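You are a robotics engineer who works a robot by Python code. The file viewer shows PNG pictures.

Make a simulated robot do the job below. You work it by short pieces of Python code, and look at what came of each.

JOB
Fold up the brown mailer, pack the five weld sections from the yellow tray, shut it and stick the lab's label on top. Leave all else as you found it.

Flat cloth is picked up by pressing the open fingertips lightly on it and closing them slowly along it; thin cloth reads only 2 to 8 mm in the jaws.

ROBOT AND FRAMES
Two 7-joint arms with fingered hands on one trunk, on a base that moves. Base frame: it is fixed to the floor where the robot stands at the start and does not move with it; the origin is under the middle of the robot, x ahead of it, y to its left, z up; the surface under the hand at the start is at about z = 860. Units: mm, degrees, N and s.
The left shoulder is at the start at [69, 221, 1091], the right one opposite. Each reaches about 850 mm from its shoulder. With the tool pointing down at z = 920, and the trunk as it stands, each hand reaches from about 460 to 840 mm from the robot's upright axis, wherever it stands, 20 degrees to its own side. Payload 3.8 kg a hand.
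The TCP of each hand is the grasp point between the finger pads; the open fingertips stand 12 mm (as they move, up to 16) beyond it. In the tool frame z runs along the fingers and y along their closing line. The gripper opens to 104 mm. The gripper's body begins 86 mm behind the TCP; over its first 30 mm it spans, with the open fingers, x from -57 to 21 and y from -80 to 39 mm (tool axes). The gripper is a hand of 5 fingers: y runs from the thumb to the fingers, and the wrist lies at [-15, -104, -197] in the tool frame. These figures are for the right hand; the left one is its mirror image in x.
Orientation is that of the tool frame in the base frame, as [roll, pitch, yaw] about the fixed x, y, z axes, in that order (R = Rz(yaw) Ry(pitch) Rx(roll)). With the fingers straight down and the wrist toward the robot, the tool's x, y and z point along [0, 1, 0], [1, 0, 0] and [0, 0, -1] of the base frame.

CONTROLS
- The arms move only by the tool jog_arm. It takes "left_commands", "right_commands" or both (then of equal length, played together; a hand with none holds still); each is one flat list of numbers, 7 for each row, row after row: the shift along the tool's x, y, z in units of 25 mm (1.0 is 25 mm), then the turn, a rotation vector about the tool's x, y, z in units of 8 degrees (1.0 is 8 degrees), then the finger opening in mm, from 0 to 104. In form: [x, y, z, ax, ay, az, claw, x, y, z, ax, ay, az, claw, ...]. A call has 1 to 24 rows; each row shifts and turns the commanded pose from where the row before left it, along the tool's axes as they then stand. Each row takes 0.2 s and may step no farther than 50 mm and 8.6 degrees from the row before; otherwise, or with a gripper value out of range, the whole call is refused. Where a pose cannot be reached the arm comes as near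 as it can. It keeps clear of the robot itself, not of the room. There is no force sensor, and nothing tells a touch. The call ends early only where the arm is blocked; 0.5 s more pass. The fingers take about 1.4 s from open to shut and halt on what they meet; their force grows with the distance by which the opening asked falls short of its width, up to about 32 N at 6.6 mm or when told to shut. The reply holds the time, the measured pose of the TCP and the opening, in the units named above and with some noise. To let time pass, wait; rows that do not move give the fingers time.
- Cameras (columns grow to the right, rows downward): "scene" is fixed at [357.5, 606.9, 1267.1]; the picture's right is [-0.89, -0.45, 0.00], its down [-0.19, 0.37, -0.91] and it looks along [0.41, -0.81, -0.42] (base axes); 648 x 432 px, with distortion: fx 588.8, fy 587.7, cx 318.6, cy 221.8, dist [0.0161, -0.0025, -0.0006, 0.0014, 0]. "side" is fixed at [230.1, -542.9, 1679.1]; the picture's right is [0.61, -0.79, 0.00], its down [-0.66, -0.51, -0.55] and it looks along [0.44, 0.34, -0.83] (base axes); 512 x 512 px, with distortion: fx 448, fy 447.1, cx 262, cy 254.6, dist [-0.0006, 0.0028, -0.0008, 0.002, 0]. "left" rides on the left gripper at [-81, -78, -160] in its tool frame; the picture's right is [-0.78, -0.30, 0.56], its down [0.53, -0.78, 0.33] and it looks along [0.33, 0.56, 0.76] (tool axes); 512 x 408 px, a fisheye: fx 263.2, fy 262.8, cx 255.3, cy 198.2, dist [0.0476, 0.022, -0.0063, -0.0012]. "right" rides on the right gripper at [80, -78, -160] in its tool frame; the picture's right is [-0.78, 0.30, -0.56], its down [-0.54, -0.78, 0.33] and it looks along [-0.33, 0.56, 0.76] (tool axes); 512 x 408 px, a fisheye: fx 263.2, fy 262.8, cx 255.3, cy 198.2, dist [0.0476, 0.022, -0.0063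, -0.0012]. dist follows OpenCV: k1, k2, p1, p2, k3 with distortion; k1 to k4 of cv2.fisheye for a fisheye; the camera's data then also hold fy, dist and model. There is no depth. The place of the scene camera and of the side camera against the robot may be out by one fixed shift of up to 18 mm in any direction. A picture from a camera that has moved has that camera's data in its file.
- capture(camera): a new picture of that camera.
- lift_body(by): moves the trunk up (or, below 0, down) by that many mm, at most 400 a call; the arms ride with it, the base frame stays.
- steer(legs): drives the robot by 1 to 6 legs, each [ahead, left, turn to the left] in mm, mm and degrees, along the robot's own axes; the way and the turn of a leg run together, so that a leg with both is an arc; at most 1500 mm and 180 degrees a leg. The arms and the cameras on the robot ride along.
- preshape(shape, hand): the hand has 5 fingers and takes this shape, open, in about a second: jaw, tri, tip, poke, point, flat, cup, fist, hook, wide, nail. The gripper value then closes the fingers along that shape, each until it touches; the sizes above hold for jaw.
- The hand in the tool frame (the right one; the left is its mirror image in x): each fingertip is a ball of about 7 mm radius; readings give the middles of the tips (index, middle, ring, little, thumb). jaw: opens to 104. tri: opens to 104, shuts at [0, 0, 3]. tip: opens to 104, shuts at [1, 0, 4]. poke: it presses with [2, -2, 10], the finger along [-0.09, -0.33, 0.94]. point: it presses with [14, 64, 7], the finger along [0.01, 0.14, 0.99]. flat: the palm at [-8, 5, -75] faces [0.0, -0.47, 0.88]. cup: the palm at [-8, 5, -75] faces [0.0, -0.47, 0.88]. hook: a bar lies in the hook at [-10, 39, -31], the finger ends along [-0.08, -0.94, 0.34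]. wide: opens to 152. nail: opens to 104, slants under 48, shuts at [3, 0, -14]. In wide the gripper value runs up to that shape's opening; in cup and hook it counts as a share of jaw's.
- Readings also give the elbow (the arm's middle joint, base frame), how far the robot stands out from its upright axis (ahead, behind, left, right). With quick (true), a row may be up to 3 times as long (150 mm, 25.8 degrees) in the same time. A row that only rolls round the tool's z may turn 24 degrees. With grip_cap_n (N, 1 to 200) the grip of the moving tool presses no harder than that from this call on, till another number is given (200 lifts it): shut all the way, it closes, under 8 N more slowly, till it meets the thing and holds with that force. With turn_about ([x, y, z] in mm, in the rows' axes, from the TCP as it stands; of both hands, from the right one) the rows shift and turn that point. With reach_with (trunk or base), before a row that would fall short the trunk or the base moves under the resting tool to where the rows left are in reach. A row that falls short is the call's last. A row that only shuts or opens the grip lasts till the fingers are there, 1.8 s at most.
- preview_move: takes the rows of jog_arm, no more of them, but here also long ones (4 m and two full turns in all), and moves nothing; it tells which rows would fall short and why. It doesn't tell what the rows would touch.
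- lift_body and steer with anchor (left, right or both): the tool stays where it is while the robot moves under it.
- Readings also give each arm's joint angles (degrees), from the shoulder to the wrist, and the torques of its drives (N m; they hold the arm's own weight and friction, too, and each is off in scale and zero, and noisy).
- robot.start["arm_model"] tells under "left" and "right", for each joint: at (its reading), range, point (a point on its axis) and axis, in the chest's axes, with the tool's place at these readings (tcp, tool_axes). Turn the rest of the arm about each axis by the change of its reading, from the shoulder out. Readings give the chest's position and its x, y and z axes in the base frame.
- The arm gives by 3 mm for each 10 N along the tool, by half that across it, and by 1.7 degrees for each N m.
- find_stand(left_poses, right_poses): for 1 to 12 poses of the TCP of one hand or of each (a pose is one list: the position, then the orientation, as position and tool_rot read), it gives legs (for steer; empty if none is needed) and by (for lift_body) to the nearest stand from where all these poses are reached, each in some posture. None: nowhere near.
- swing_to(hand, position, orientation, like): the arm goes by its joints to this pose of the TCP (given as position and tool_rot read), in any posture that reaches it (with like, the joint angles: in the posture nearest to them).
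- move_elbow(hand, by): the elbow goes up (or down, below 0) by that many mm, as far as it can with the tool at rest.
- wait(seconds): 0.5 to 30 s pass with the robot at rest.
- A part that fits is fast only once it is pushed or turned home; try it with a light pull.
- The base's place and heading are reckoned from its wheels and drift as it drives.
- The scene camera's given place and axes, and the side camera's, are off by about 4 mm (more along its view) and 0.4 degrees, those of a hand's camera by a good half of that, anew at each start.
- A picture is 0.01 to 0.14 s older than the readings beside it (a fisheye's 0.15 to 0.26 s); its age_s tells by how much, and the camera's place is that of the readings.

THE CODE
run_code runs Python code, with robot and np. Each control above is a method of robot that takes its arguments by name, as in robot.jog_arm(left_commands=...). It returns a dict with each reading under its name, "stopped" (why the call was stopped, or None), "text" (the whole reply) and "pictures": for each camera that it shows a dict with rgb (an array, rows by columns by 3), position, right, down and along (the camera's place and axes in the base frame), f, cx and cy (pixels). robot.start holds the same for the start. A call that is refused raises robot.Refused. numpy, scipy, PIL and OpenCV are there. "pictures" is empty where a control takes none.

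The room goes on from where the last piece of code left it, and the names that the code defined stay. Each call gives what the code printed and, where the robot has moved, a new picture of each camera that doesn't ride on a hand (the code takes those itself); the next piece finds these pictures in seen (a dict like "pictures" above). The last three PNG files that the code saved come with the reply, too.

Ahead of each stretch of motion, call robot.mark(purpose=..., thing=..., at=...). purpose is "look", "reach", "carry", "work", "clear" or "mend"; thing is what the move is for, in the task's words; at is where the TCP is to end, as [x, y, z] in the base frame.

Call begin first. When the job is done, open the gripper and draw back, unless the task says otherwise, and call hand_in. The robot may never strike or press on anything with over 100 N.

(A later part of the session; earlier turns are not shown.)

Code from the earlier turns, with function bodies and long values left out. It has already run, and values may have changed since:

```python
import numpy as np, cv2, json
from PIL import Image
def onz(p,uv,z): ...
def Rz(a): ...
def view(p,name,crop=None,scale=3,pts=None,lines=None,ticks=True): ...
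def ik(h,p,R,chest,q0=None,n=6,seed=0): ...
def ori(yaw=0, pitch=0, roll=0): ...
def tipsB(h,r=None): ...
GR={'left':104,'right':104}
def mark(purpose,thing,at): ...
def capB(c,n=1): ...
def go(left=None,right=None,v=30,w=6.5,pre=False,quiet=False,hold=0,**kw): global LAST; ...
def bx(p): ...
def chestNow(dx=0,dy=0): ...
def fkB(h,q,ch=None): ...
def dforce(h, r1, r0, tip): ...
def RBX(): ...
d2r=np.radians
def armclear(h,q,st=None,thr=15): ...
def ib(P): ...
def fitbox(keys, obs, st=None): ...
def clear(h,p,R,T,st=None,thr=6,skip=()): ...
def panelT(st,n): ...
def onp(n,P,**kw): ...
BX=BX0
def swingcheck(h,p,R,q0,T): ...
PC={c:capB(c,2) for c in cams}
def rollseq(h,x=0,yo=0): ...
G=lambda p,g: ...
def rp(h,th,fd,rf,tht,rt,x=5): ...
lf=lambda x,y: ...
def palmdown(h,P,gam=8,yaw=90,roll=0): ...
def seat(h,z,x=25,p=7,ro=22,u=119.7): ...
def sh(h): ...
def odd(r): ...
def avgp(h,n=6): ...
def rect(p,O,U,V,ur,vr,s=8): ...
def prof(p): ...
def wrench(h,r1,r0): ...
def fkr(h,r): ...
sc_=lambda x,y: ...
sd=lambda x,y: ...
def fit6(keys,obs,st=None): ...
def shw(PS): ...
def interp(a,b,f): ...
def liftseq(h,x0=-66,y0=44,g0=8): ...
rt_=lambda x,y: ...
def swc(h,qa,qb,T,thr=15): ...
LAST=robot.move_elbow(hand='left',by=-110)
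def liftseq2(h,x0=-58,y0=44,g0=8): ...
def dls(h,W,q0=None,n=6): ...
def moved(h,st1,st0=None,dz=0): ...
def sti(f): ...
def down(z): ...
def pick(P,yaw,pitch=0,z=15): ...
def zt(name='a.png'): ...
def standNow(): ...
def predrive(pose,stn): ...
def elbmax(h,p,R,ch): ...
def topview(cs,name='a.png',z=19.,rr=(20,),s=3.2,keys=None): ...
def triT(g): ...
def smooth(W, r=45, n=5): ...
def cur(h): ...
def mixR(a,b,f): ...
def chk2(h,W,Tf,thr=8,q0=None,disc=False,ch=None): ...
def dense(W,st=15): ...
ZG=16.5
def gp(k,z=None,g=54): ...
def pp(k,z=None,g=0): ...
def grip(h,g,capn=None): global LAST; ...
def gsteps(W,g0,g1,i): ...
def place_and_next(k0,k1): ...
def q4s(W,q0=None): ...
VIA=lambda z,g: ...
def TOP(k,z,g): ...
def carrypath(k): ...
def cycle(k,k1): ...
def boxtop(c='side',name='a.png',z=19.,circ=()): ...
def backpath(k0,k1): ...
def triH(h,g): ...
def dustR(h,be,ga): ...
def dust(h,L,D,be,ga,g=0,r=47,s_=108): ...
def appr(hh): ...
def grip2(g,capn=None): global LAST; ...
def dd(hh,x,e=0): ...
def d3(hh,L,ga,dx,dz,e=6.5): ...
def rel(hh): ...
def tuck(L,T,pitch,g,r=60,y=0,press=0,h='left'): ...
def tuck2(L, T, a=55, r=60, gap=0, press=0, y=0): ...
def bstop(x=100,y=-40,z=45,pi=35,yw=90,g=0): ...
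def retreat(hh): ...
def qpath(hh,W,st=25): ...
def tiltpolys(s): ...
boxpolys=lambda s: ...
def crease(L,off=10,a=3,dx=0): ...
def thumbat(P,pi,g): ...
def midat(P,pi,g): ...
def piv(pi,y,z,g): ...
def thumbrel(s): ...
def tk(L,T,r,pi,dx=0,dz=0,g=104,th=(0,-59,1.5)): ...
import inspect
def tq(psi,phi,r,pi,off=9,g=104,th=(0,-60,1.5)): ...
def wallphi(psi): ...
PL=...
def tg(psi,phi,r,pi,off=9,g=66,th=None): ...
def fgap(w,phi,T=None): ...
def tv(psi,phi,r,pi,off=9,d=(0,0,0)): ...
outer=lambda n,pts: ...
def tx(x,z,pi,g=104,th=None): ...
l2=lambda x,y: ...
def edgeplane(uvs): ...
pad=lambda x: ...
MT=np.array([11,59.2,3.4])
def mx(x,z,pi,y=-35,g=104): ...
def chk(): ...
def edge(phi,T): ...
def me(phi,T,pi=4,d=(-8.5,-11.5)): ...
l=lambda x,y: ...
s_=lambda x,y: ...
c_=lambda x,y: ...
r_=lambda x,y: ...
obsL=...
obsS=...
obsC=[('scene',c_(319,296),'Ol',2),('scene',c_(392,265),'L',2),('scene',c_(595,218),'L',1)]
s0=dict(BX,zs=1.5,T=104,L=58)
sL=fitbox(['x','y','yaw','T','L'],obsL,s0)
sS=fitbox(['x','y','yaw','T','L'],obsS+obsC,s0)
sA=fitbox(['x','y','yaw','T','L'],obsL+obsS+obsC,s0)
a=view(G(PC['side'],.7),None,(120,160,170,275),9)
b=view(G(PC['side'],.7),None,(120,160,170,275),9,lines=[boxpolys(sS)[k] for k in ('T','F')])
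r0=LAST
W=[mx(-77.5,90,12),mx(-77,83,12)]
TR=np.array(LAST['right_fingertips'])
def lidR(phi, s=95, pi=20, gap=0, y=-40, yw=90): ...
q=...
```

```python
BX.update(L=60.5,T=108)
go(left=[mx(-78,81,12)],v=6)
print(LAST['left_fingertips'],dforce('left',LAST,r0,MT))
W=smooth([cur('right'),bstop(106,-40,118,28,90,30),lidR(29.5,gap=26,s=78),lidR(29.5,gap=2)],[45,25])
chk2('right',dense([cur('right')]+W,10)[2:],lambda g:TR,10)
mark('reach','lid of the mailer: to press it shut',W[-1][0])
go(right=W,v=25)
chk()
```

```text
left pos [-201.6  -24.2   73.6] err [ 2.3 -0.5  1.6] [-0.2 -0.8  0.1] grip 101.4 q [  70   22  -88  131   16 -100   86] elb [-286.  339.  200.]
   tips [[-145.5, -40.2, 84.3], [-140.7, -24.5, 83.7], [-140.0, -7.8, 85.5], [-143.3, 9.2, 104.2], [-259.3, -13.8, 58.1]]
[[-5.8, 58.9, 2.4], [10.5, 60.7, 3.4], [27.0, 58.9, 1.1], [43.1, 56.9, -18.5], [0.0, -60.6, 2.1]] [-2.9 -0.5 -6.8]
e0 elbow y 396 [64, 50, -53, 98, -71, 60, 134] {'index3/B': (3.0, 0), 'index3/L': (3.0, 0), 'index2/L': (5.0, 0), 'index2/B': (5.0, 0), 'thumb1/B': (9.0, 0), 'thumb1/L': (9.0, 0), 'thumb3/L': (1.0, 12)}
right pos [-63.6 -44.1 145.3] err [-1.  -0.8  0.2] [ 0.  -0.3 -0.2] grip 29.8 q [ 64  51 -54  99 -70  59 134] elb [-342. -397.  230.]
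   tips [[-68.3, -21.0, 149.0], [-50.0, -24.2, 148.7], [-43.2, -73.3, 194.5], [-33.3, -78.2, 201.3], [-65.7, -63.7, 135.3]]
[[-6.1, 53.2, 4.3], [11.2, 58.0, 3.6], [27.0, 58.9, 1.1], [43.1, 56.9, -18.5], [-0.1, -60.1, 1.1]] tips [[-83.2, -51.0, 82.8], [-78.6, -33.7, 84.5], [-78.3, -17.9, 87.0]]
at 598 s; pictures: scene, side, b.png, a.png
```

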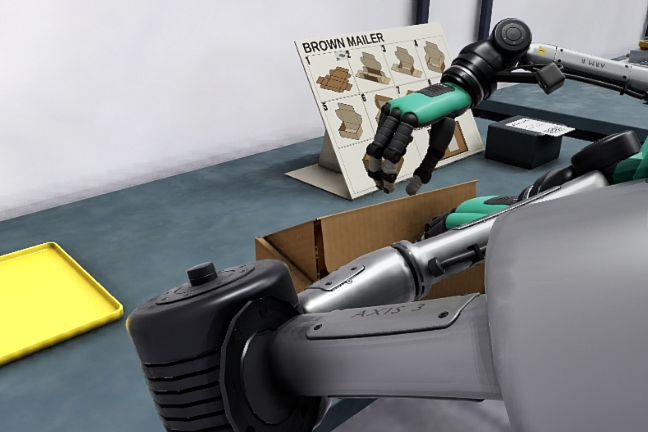

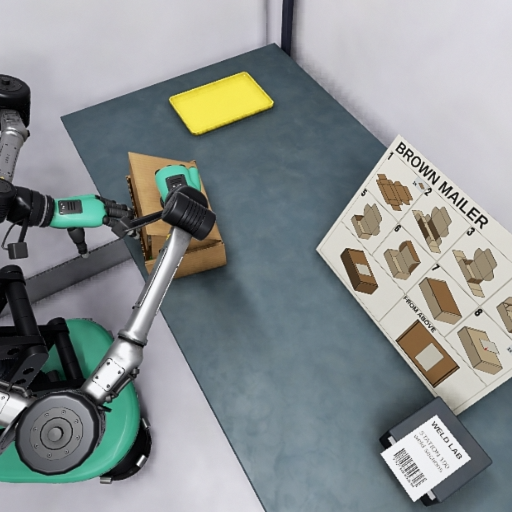

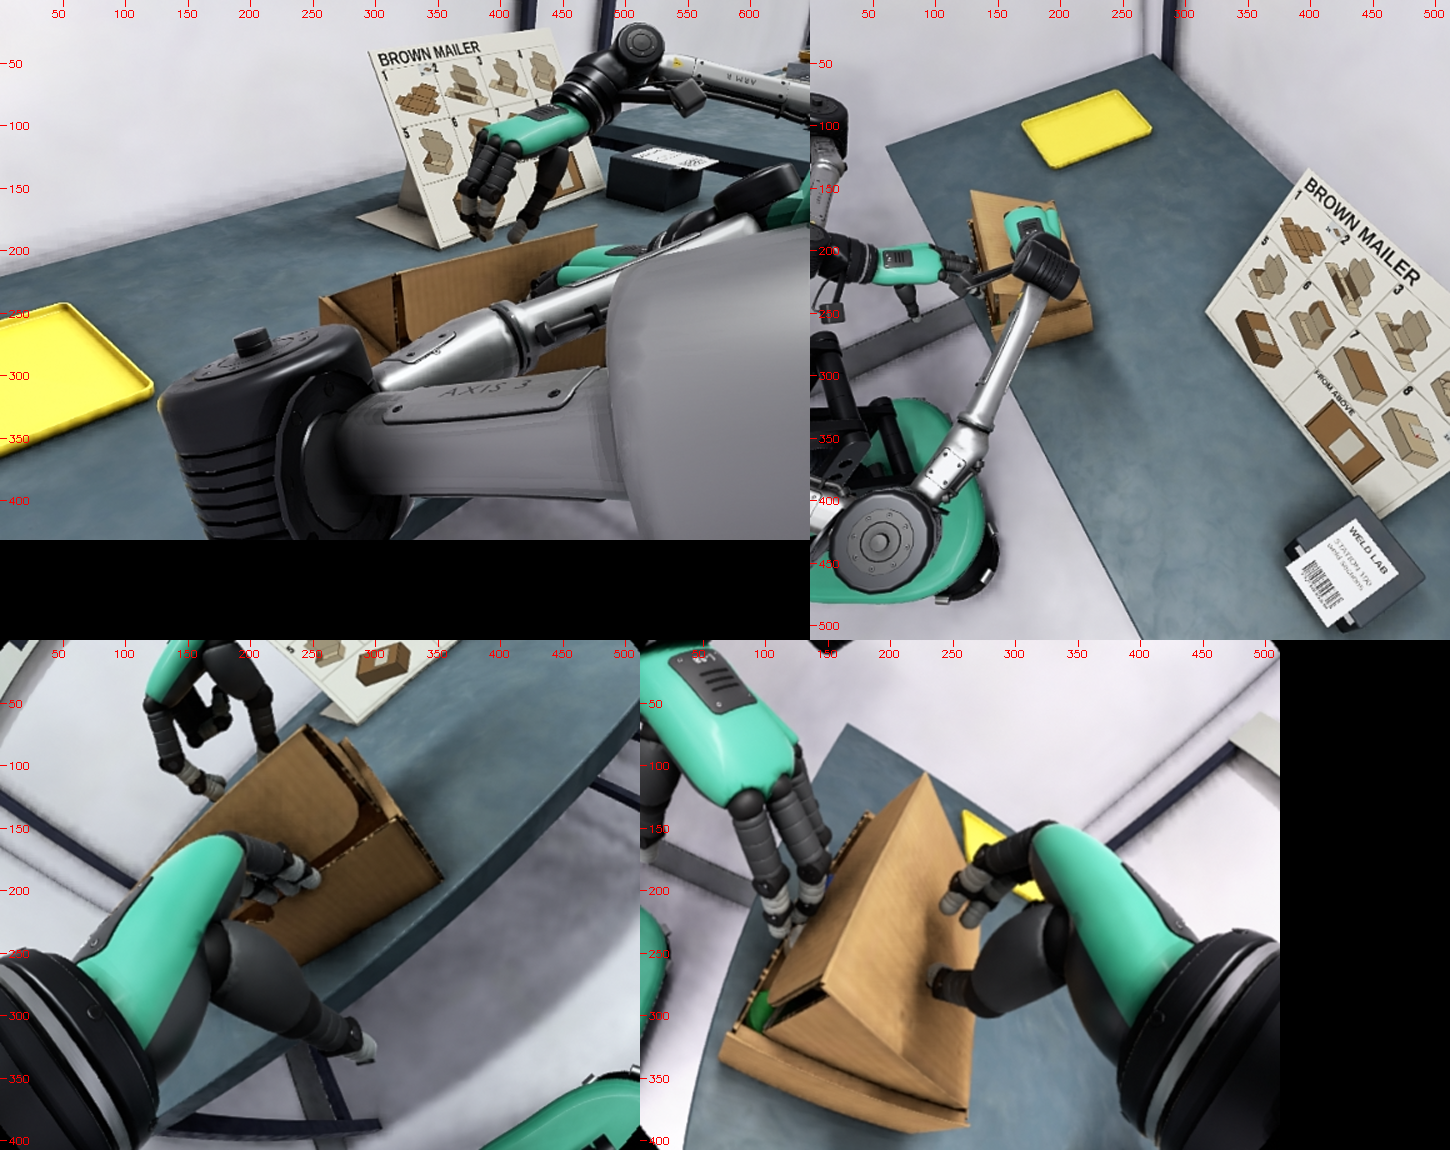

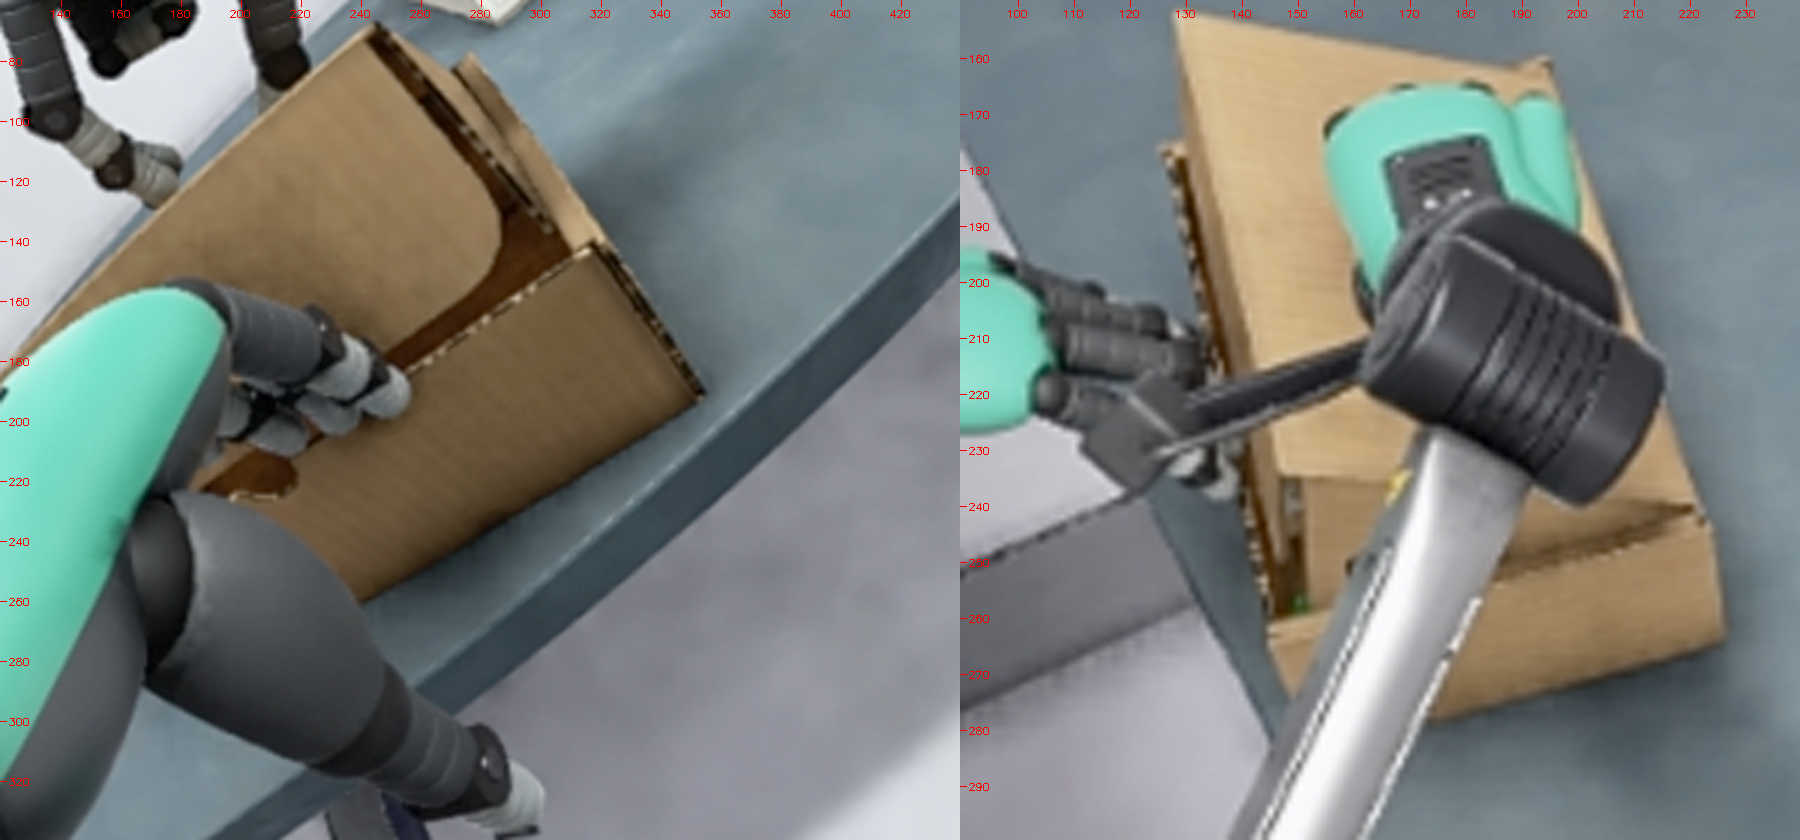

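```python
mark('work','lid of the mailer: press it shut with the flap tucked in',lidR(0)[0])
go(right=[lidR(26),lidR(21.5)],v=7)
chk()
```

```text
right pos [-70.6 -43.  135.3] err [ 0.5 -1.3  2.2] [-0.1 -0.3 -0.1] grip 30.7 q [ 62  52 -54 100 -71  57 134] elb [-345. -402.  228.]
   tips [[-75.4, -20.0, 139.0], [-57.1, -23.1, 138.7], [-50.2, -72.1, 184.6], [-40.3, -77.0, 191.3], [-72.0, -63.4, 124.1]]
[[-5.9, 51.9, 3.8], [11.5, 57.2, 2.8], [27.0, 58.9, 1.1], [43.1, 56.9, -18.5], [-0.1, -60.1, 1.1]] tips [[-85.5, -52.8, 83.1], [-80.6, -35.4, 85.2], [-79.3, -19.8, 87.1]]
at 599 s; pictures: scene, side, b.png, a.png
```

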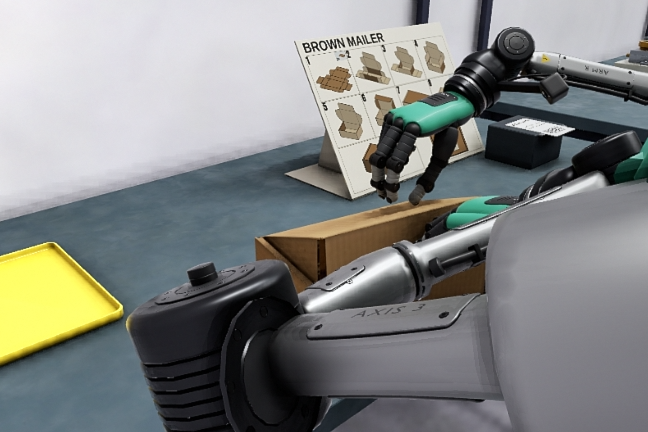

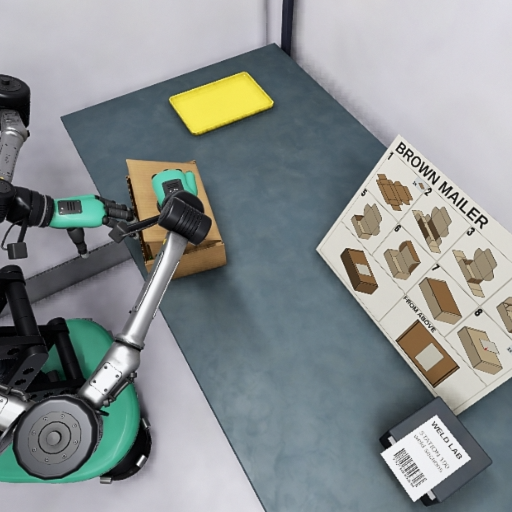

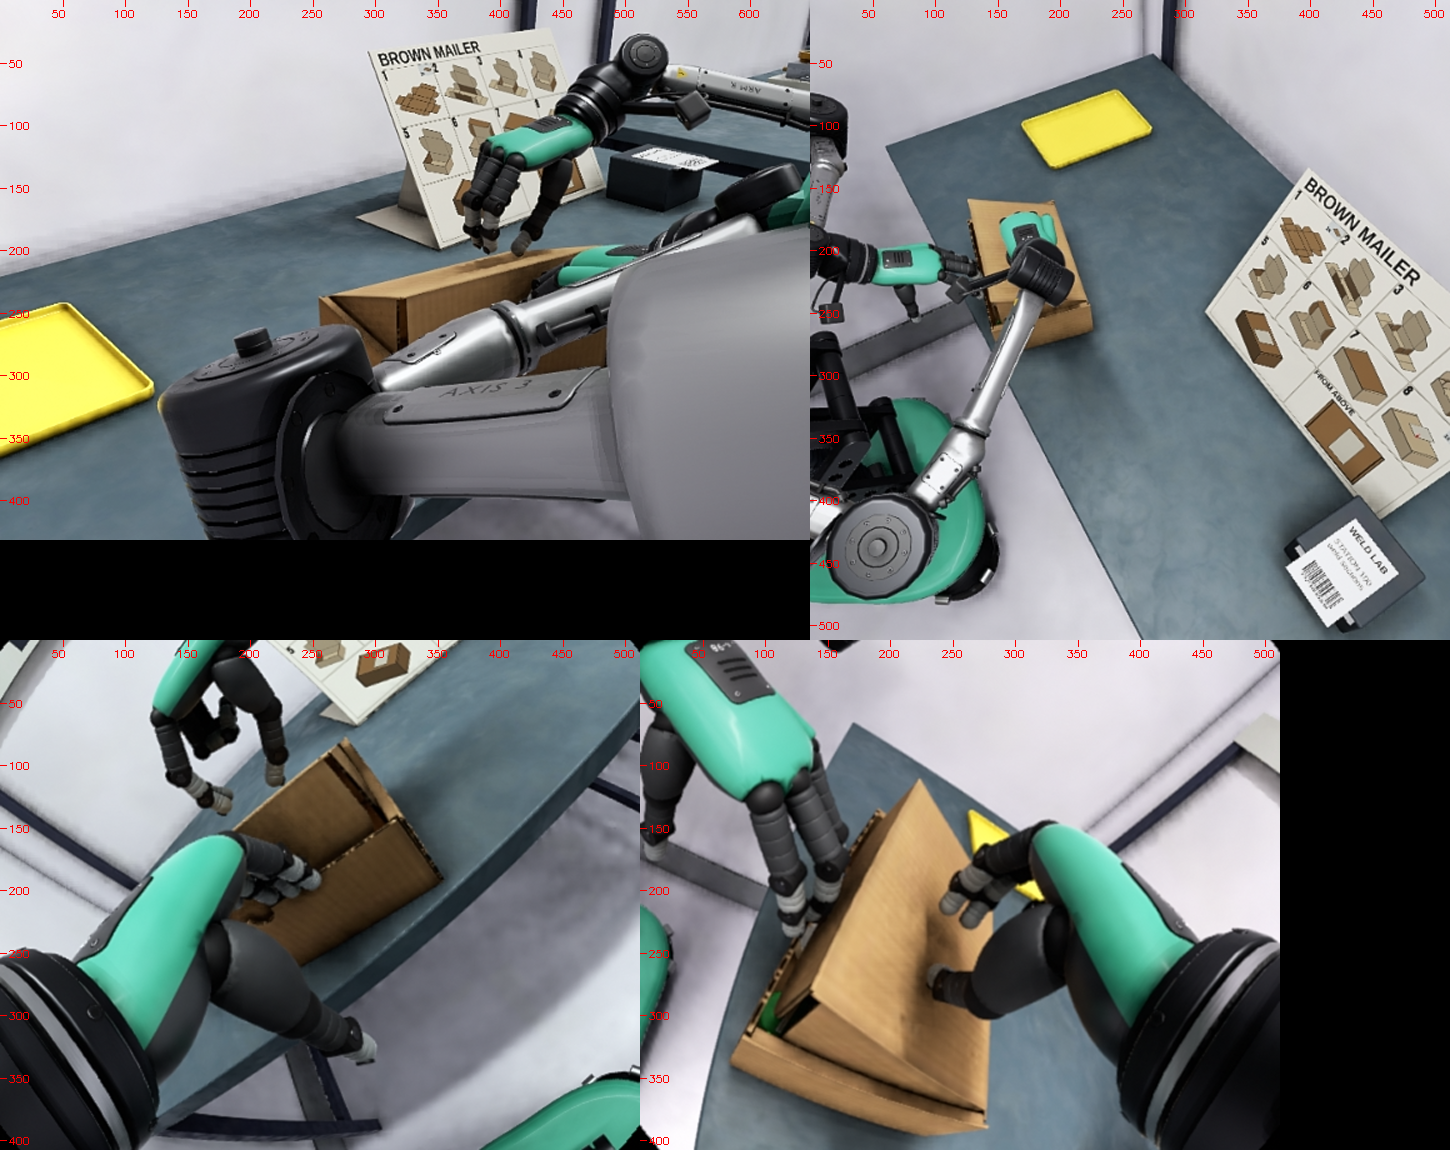

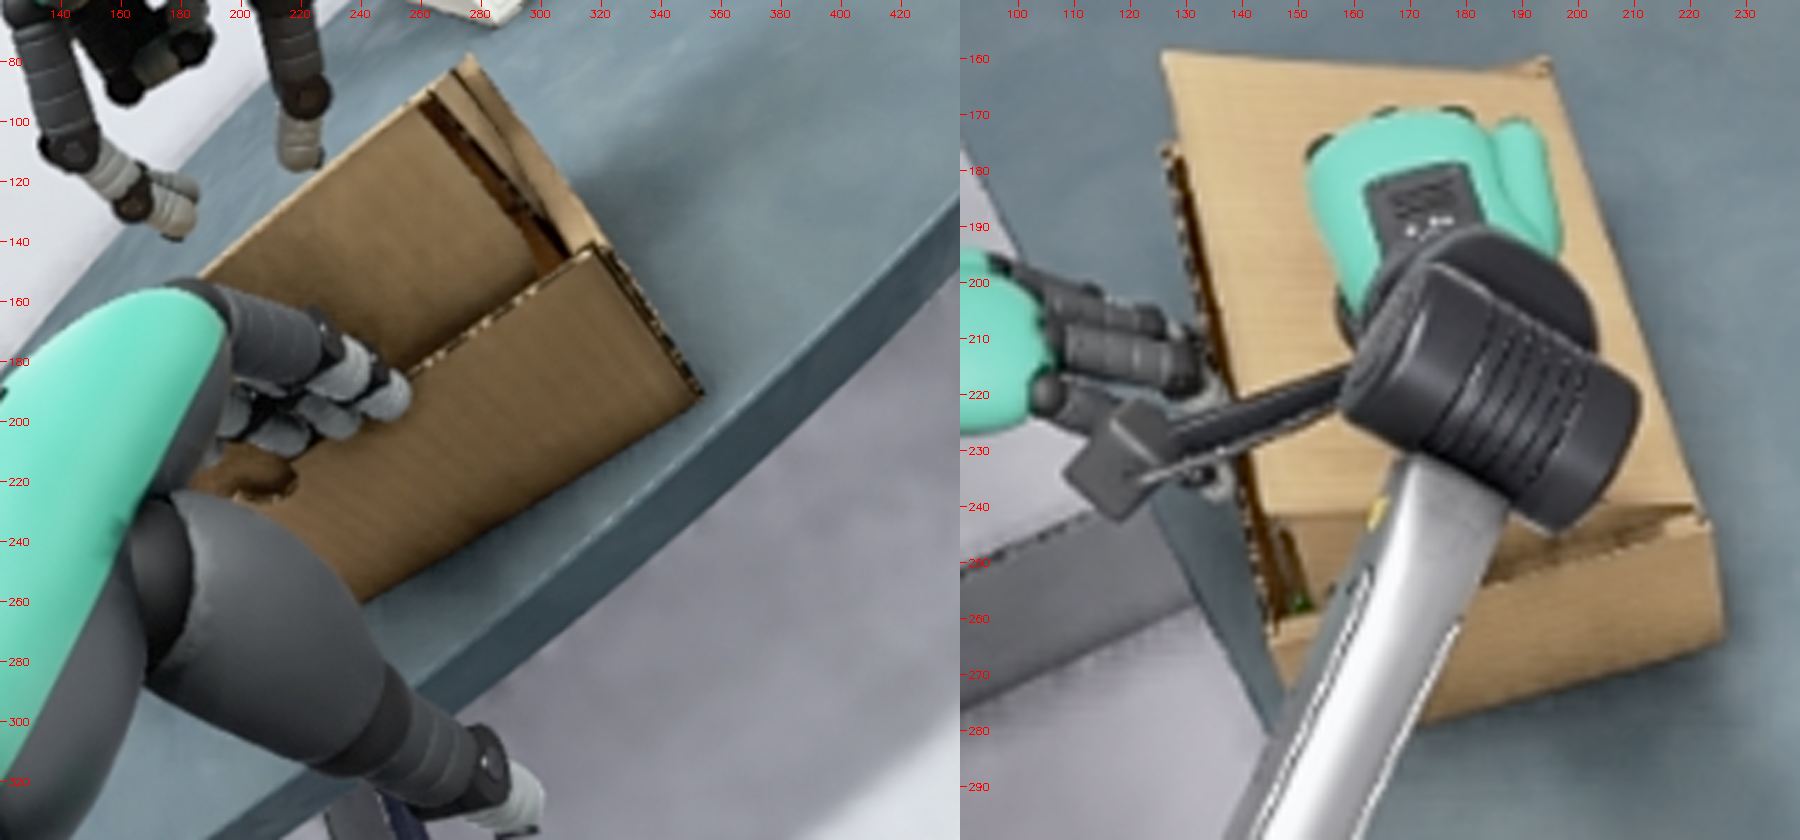

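```python
WL=[mx(-84,93,12),mx(-108,104,12),mx(-135,120,10),mx(-160,140,8),mx(-170,150,8)]
WR=[lidR(20.5),lidR(17),lidR(10,s=98),lidR(3,s=101),lidR(0,s=102,gap=-3.5)]
r0=LAST
go(left=WL,right=WR,v=16)
print(dforce('right',LAST,r0,TR[4]),LAST['right_fingertips'],ib(tipsB('right')[4]).round(1))
chk()
```

```text
left pos [-293.7   -8.8  144.8] err [ 1.1 -1.6 -0.3] [ 0.2  0.1 -0. ] grip 101.3 q [  85   16  -84  144   42 -116  102] elb [-253.  307.  273.]
   tips [[-238.7, -25.5, 149.5], [-233.7, -8.7, 149.7], [-231.4, 7.3, 151.9], [-233.1, 23.9, 171.1], [-352.2, 1.8, 135.4]]
right pos [-91.2 -41.  107.2] err [ 0.3 -3.  10.2] [-0.1 -0.7 -0.4] grip 30.8 q [ 58  54 -54 105 -73  54 134] elb [-364. -409.  219.]
   tips [[-95.8, -17.9, 110.8], [-77.6, -21.1, 110.7], [-71.3, -70.2, 156.7], [-61.4, -75.0, 163.5], [-92.9, -59.9, 98.0]]
[  1.1   5.2 -15.9] [[8.8, 21.8, 4.0], [-9.7, 21.9, 4.4], [-25.6, -6.6, -54.7], [-36.3, -7.1, -62.0], [-1.7, -20.9, 2.2]] [-21.  -61.8  98. ]
[[-6.6, 57.3, 3.2], [10.8, 59.2, 3.3], [27.0, 58.9, 1.1], [43.1, 56.9, -18.5], [-0.1, -60.1, 1.1]] tips [[-170.6, -54.0, 149.5], [-168.7, -36.6, 149.7], [-169.3, -20.4, 151.9]]
at 601 s; pictures: scene, side, b.png, a.png
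```

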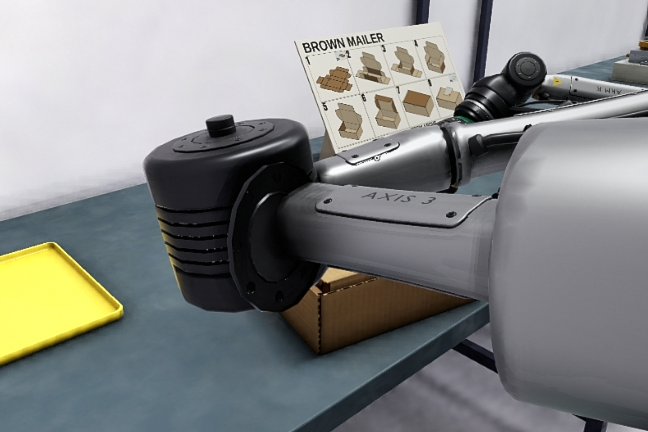

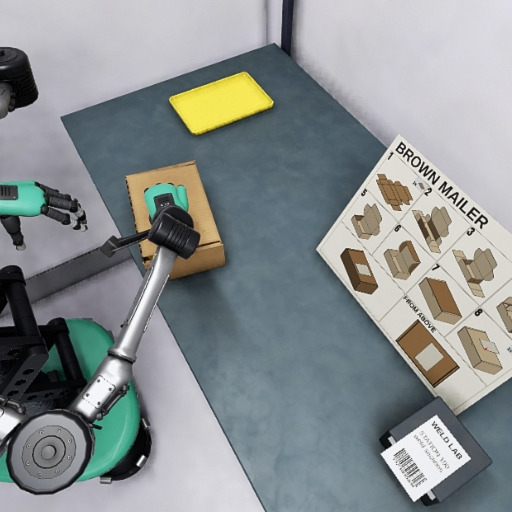

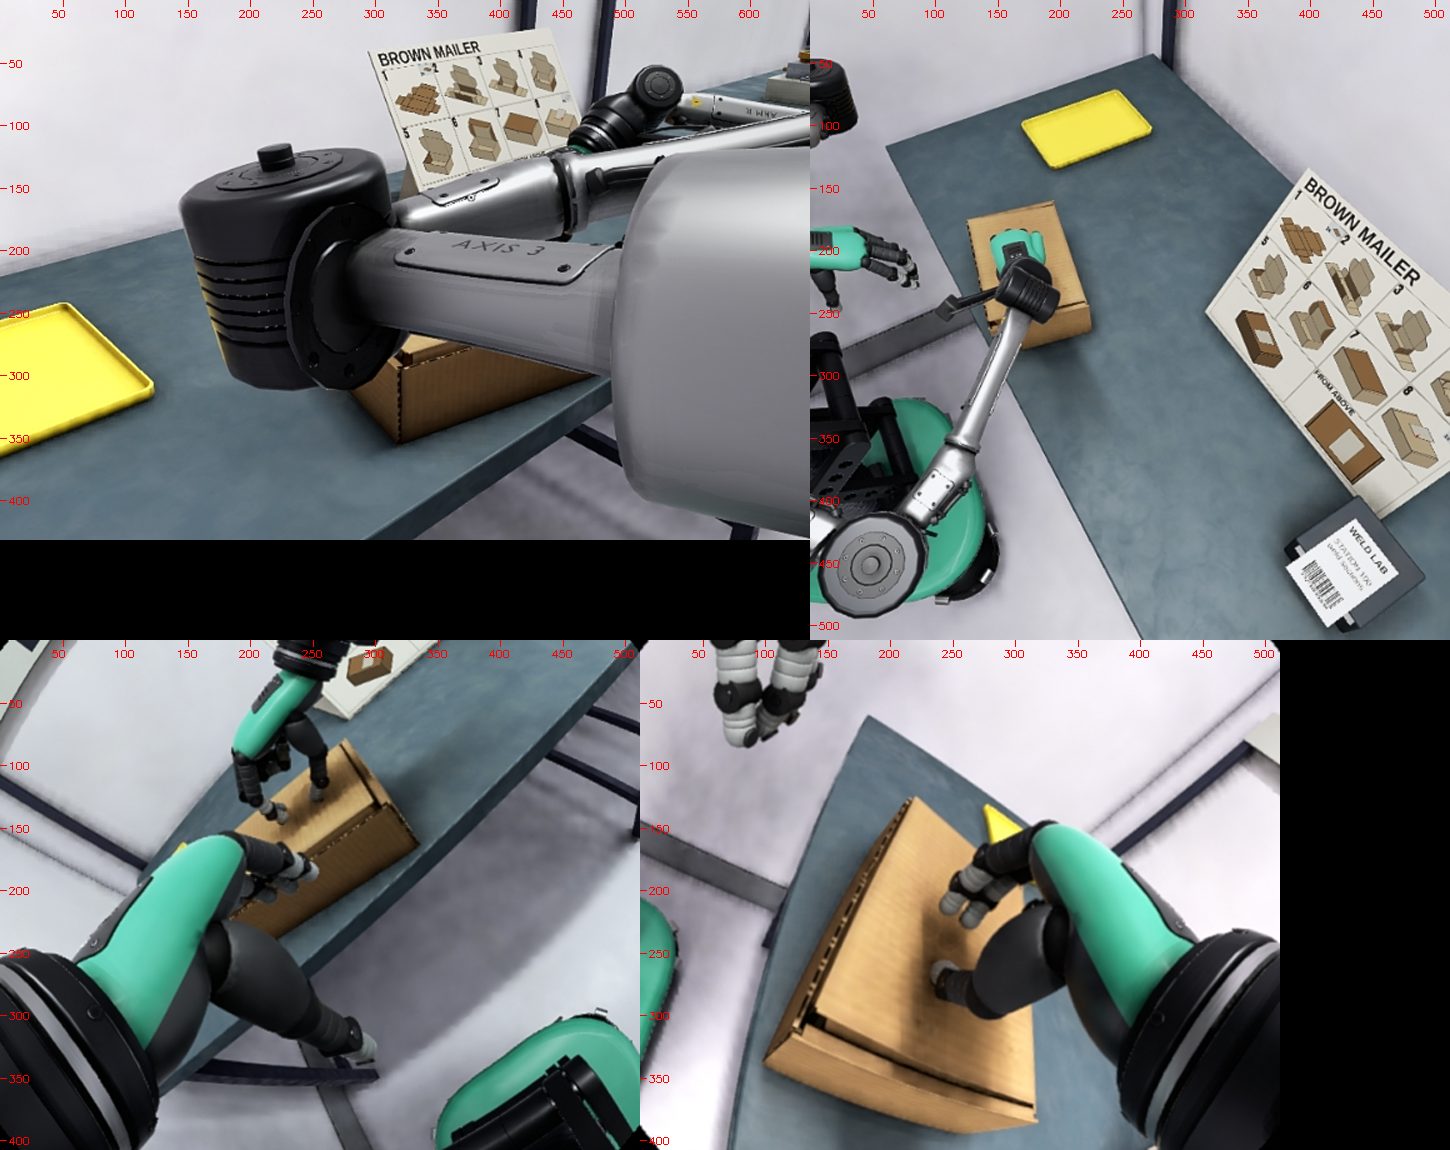

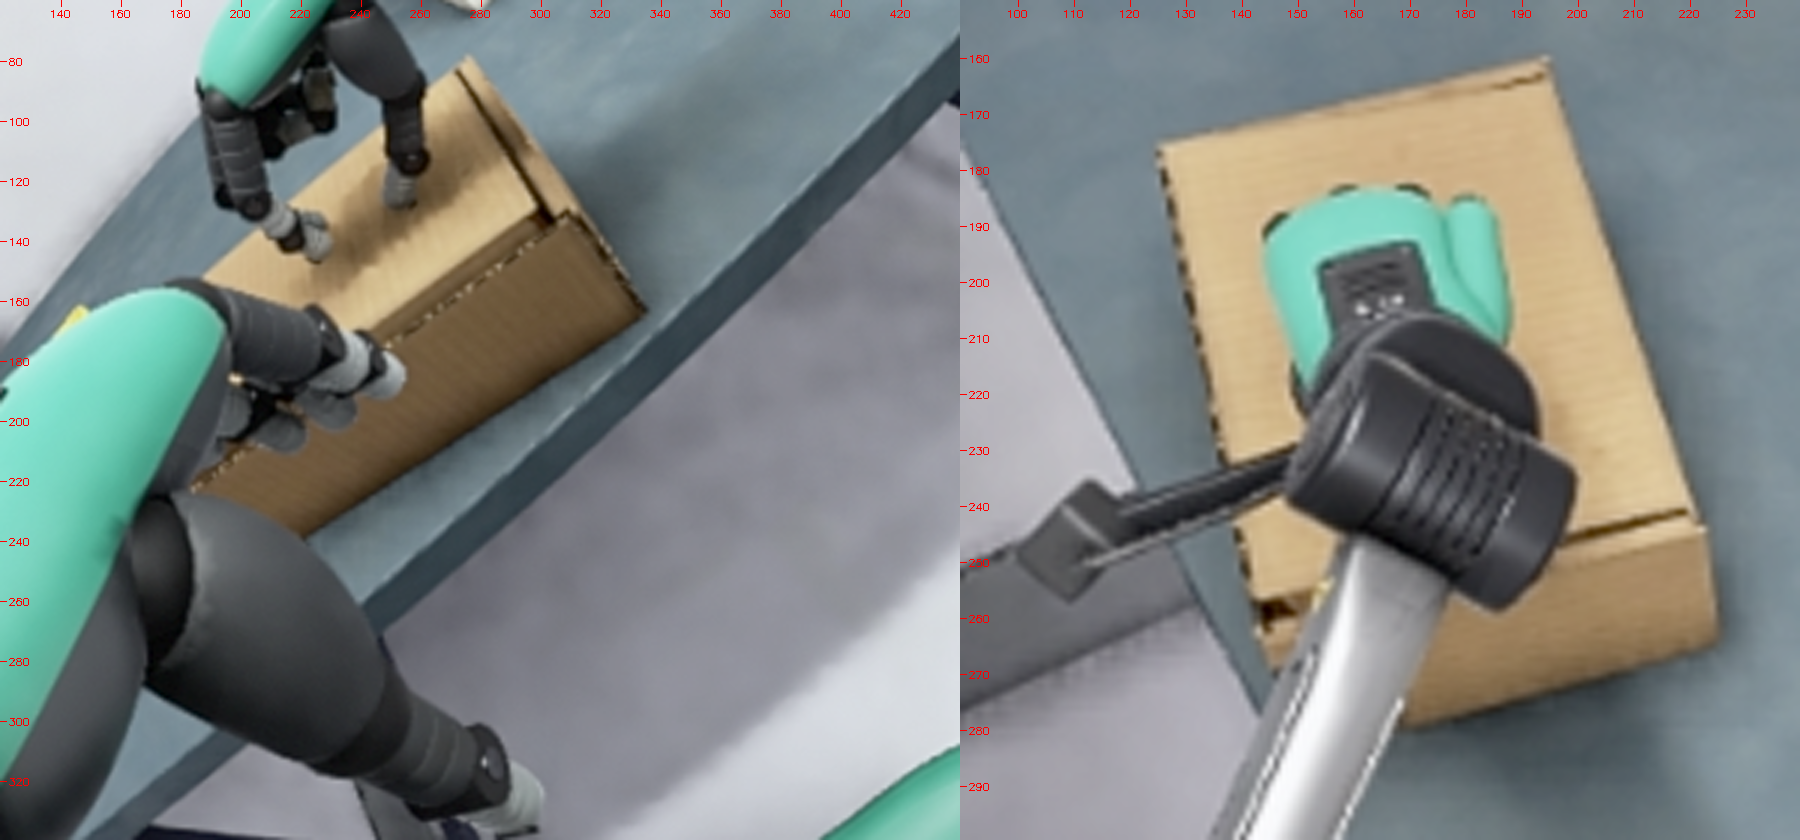

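```python
obsL=[('left',l(573,211),'Or',1),('left',l(648,311),'Or',0),('left',l(469,57),'Or',2),('left',l(538,208),'L',1),('left',l(420,285),'L',(1,2))]
obsR=[('right',r_(765,1061),'Or',1),('right',r_(1037,1122),'Or',2),('right',r_(811,1005),'L',1),('right',r_(913,798),'L',2)]
obsS=[('side',s_(1550,57),'Ol',2),('side',s_(1706,523),'Or',2),('side',s_(1160,148),'Ol',1),('side',s_(1718,637),'Or',3)]
s0=dict(BX,zs=1.5,T=93,L=86)
sA=fitbox(['x','y','yaw','L'],obsL+obsS+obsR,s0);sL=fitbox(['x','y','yaw','L'],obsL,s0);sR=fitbox(['x','y','yaw','L'],obsR,s0)
for z in (3,10,20): print('green',z,ib(onz(PC['side'],np.array([s_(1302,603),s_(1345,600)]),z)).round())
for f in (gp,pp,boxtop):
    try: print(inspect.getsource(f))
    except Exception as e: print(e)
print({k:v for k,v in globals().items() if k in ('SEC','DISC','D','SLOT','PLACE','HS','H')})
```

```text
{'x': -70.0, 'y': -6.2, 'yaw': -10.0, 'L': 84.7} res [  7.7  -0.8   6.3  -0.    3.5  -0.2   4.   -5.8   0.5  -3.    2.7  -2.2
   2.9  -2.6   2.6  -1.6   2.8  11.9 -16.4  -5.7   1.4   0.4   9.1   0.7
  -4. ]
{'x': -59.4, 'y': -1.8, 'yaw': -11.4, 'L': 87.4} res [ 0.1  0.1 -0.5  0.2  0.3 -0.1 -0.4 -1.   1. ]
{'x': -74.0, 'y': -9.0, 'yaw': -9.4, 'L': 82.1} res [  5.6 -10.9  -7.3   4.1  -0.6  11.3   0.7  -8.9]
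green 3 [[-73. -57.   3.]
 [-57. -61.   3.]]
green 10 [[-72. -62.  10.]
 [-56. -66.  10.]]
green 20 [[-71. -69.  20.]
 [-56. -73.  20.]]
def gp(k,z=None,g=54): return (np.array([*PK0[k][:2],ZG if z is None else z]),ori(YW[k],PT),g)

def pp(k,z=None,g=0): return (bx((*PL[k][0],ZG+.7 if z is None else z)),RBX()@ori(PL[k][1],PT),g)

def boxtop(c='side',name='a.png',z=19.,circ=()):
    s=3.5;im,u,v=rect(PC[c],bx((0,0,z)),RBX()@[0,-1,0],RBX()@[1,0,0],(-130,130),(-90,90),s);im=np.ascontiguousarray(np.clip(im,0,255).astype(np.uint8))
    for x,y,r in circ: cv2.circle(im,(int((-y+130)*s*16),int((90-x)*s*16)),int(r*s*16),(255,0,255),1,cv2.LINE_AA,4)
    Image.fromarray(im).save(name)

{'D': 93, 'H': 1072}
at 601 s; pictures: none, as the robot has not moved
```

```python
BX.update(x=-61,y=-2.4,yaw=-10.9,L=86.5,T=92)
mark('clear','lid of the mailer: ease off to see whether it holds',lidR(15,s=100)[0])
go(right=[lidR(6,s=101),lidR(15,s=100)],v=10)
LAST=robot.wait(seconds=1)
chk()
print(ZG,PL)
```

```text
right pos [-81.8 -40.5 125.6] err [-0.4 -1.3  0.3] [-0.2 -0.1 -0.1] grip 29.6 q [ 60  53 -53 103 -72  56 136] elb [-356. -405.  221.]
   tips [[-86.2, -17.4, 129.2], [-68.0, -20.7, 128.9], [-61.5, -69.7, 174.9], [-51.5, -74.6, 181.6], [-85.7, -60.8, 115.0]]
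[[-6.6, 57.3, 3.2], [10.8, 59.2, 3.3], [27.0, 58.9, 1.1], [43.1, 56.9, -18.5], [-0.1, -60.1, 1.1]] tips [[-169.3, -55.8, 149.7], [-167.7, -38.4, 149.9], [-168.5, -22.2, 152.1]]
16.5 [(34, 2, 25, 33, 10), (35, 2, 45, 33, 10), (37, 2.1, 58, 33, 9.5), (43, 2.7473169945225906, 61, 33, 9), (50, 3.5053560763163953, 60.5, 33, 8.5), (57, 4.608341318661412, 59.5, 33, 8), (63, 6.133049063152124, 58.5, 33, 7.5), (67, 7.8569046337432455, 58, 33, 7.5), (70, 10.190217062747765, 57.5, 32, 7.5), (71.8, 15, 57, 30, 7.5), (72, 21, 56.5, 27, 8), (71, 26, 56, 24, 9), (71, 30, 55.5, 22, 9), (76, 31, 55, 20, 9), (80, 26, 53, 14, 9)]
at 604 s; pictures: scene, side, b.png, a.png
```

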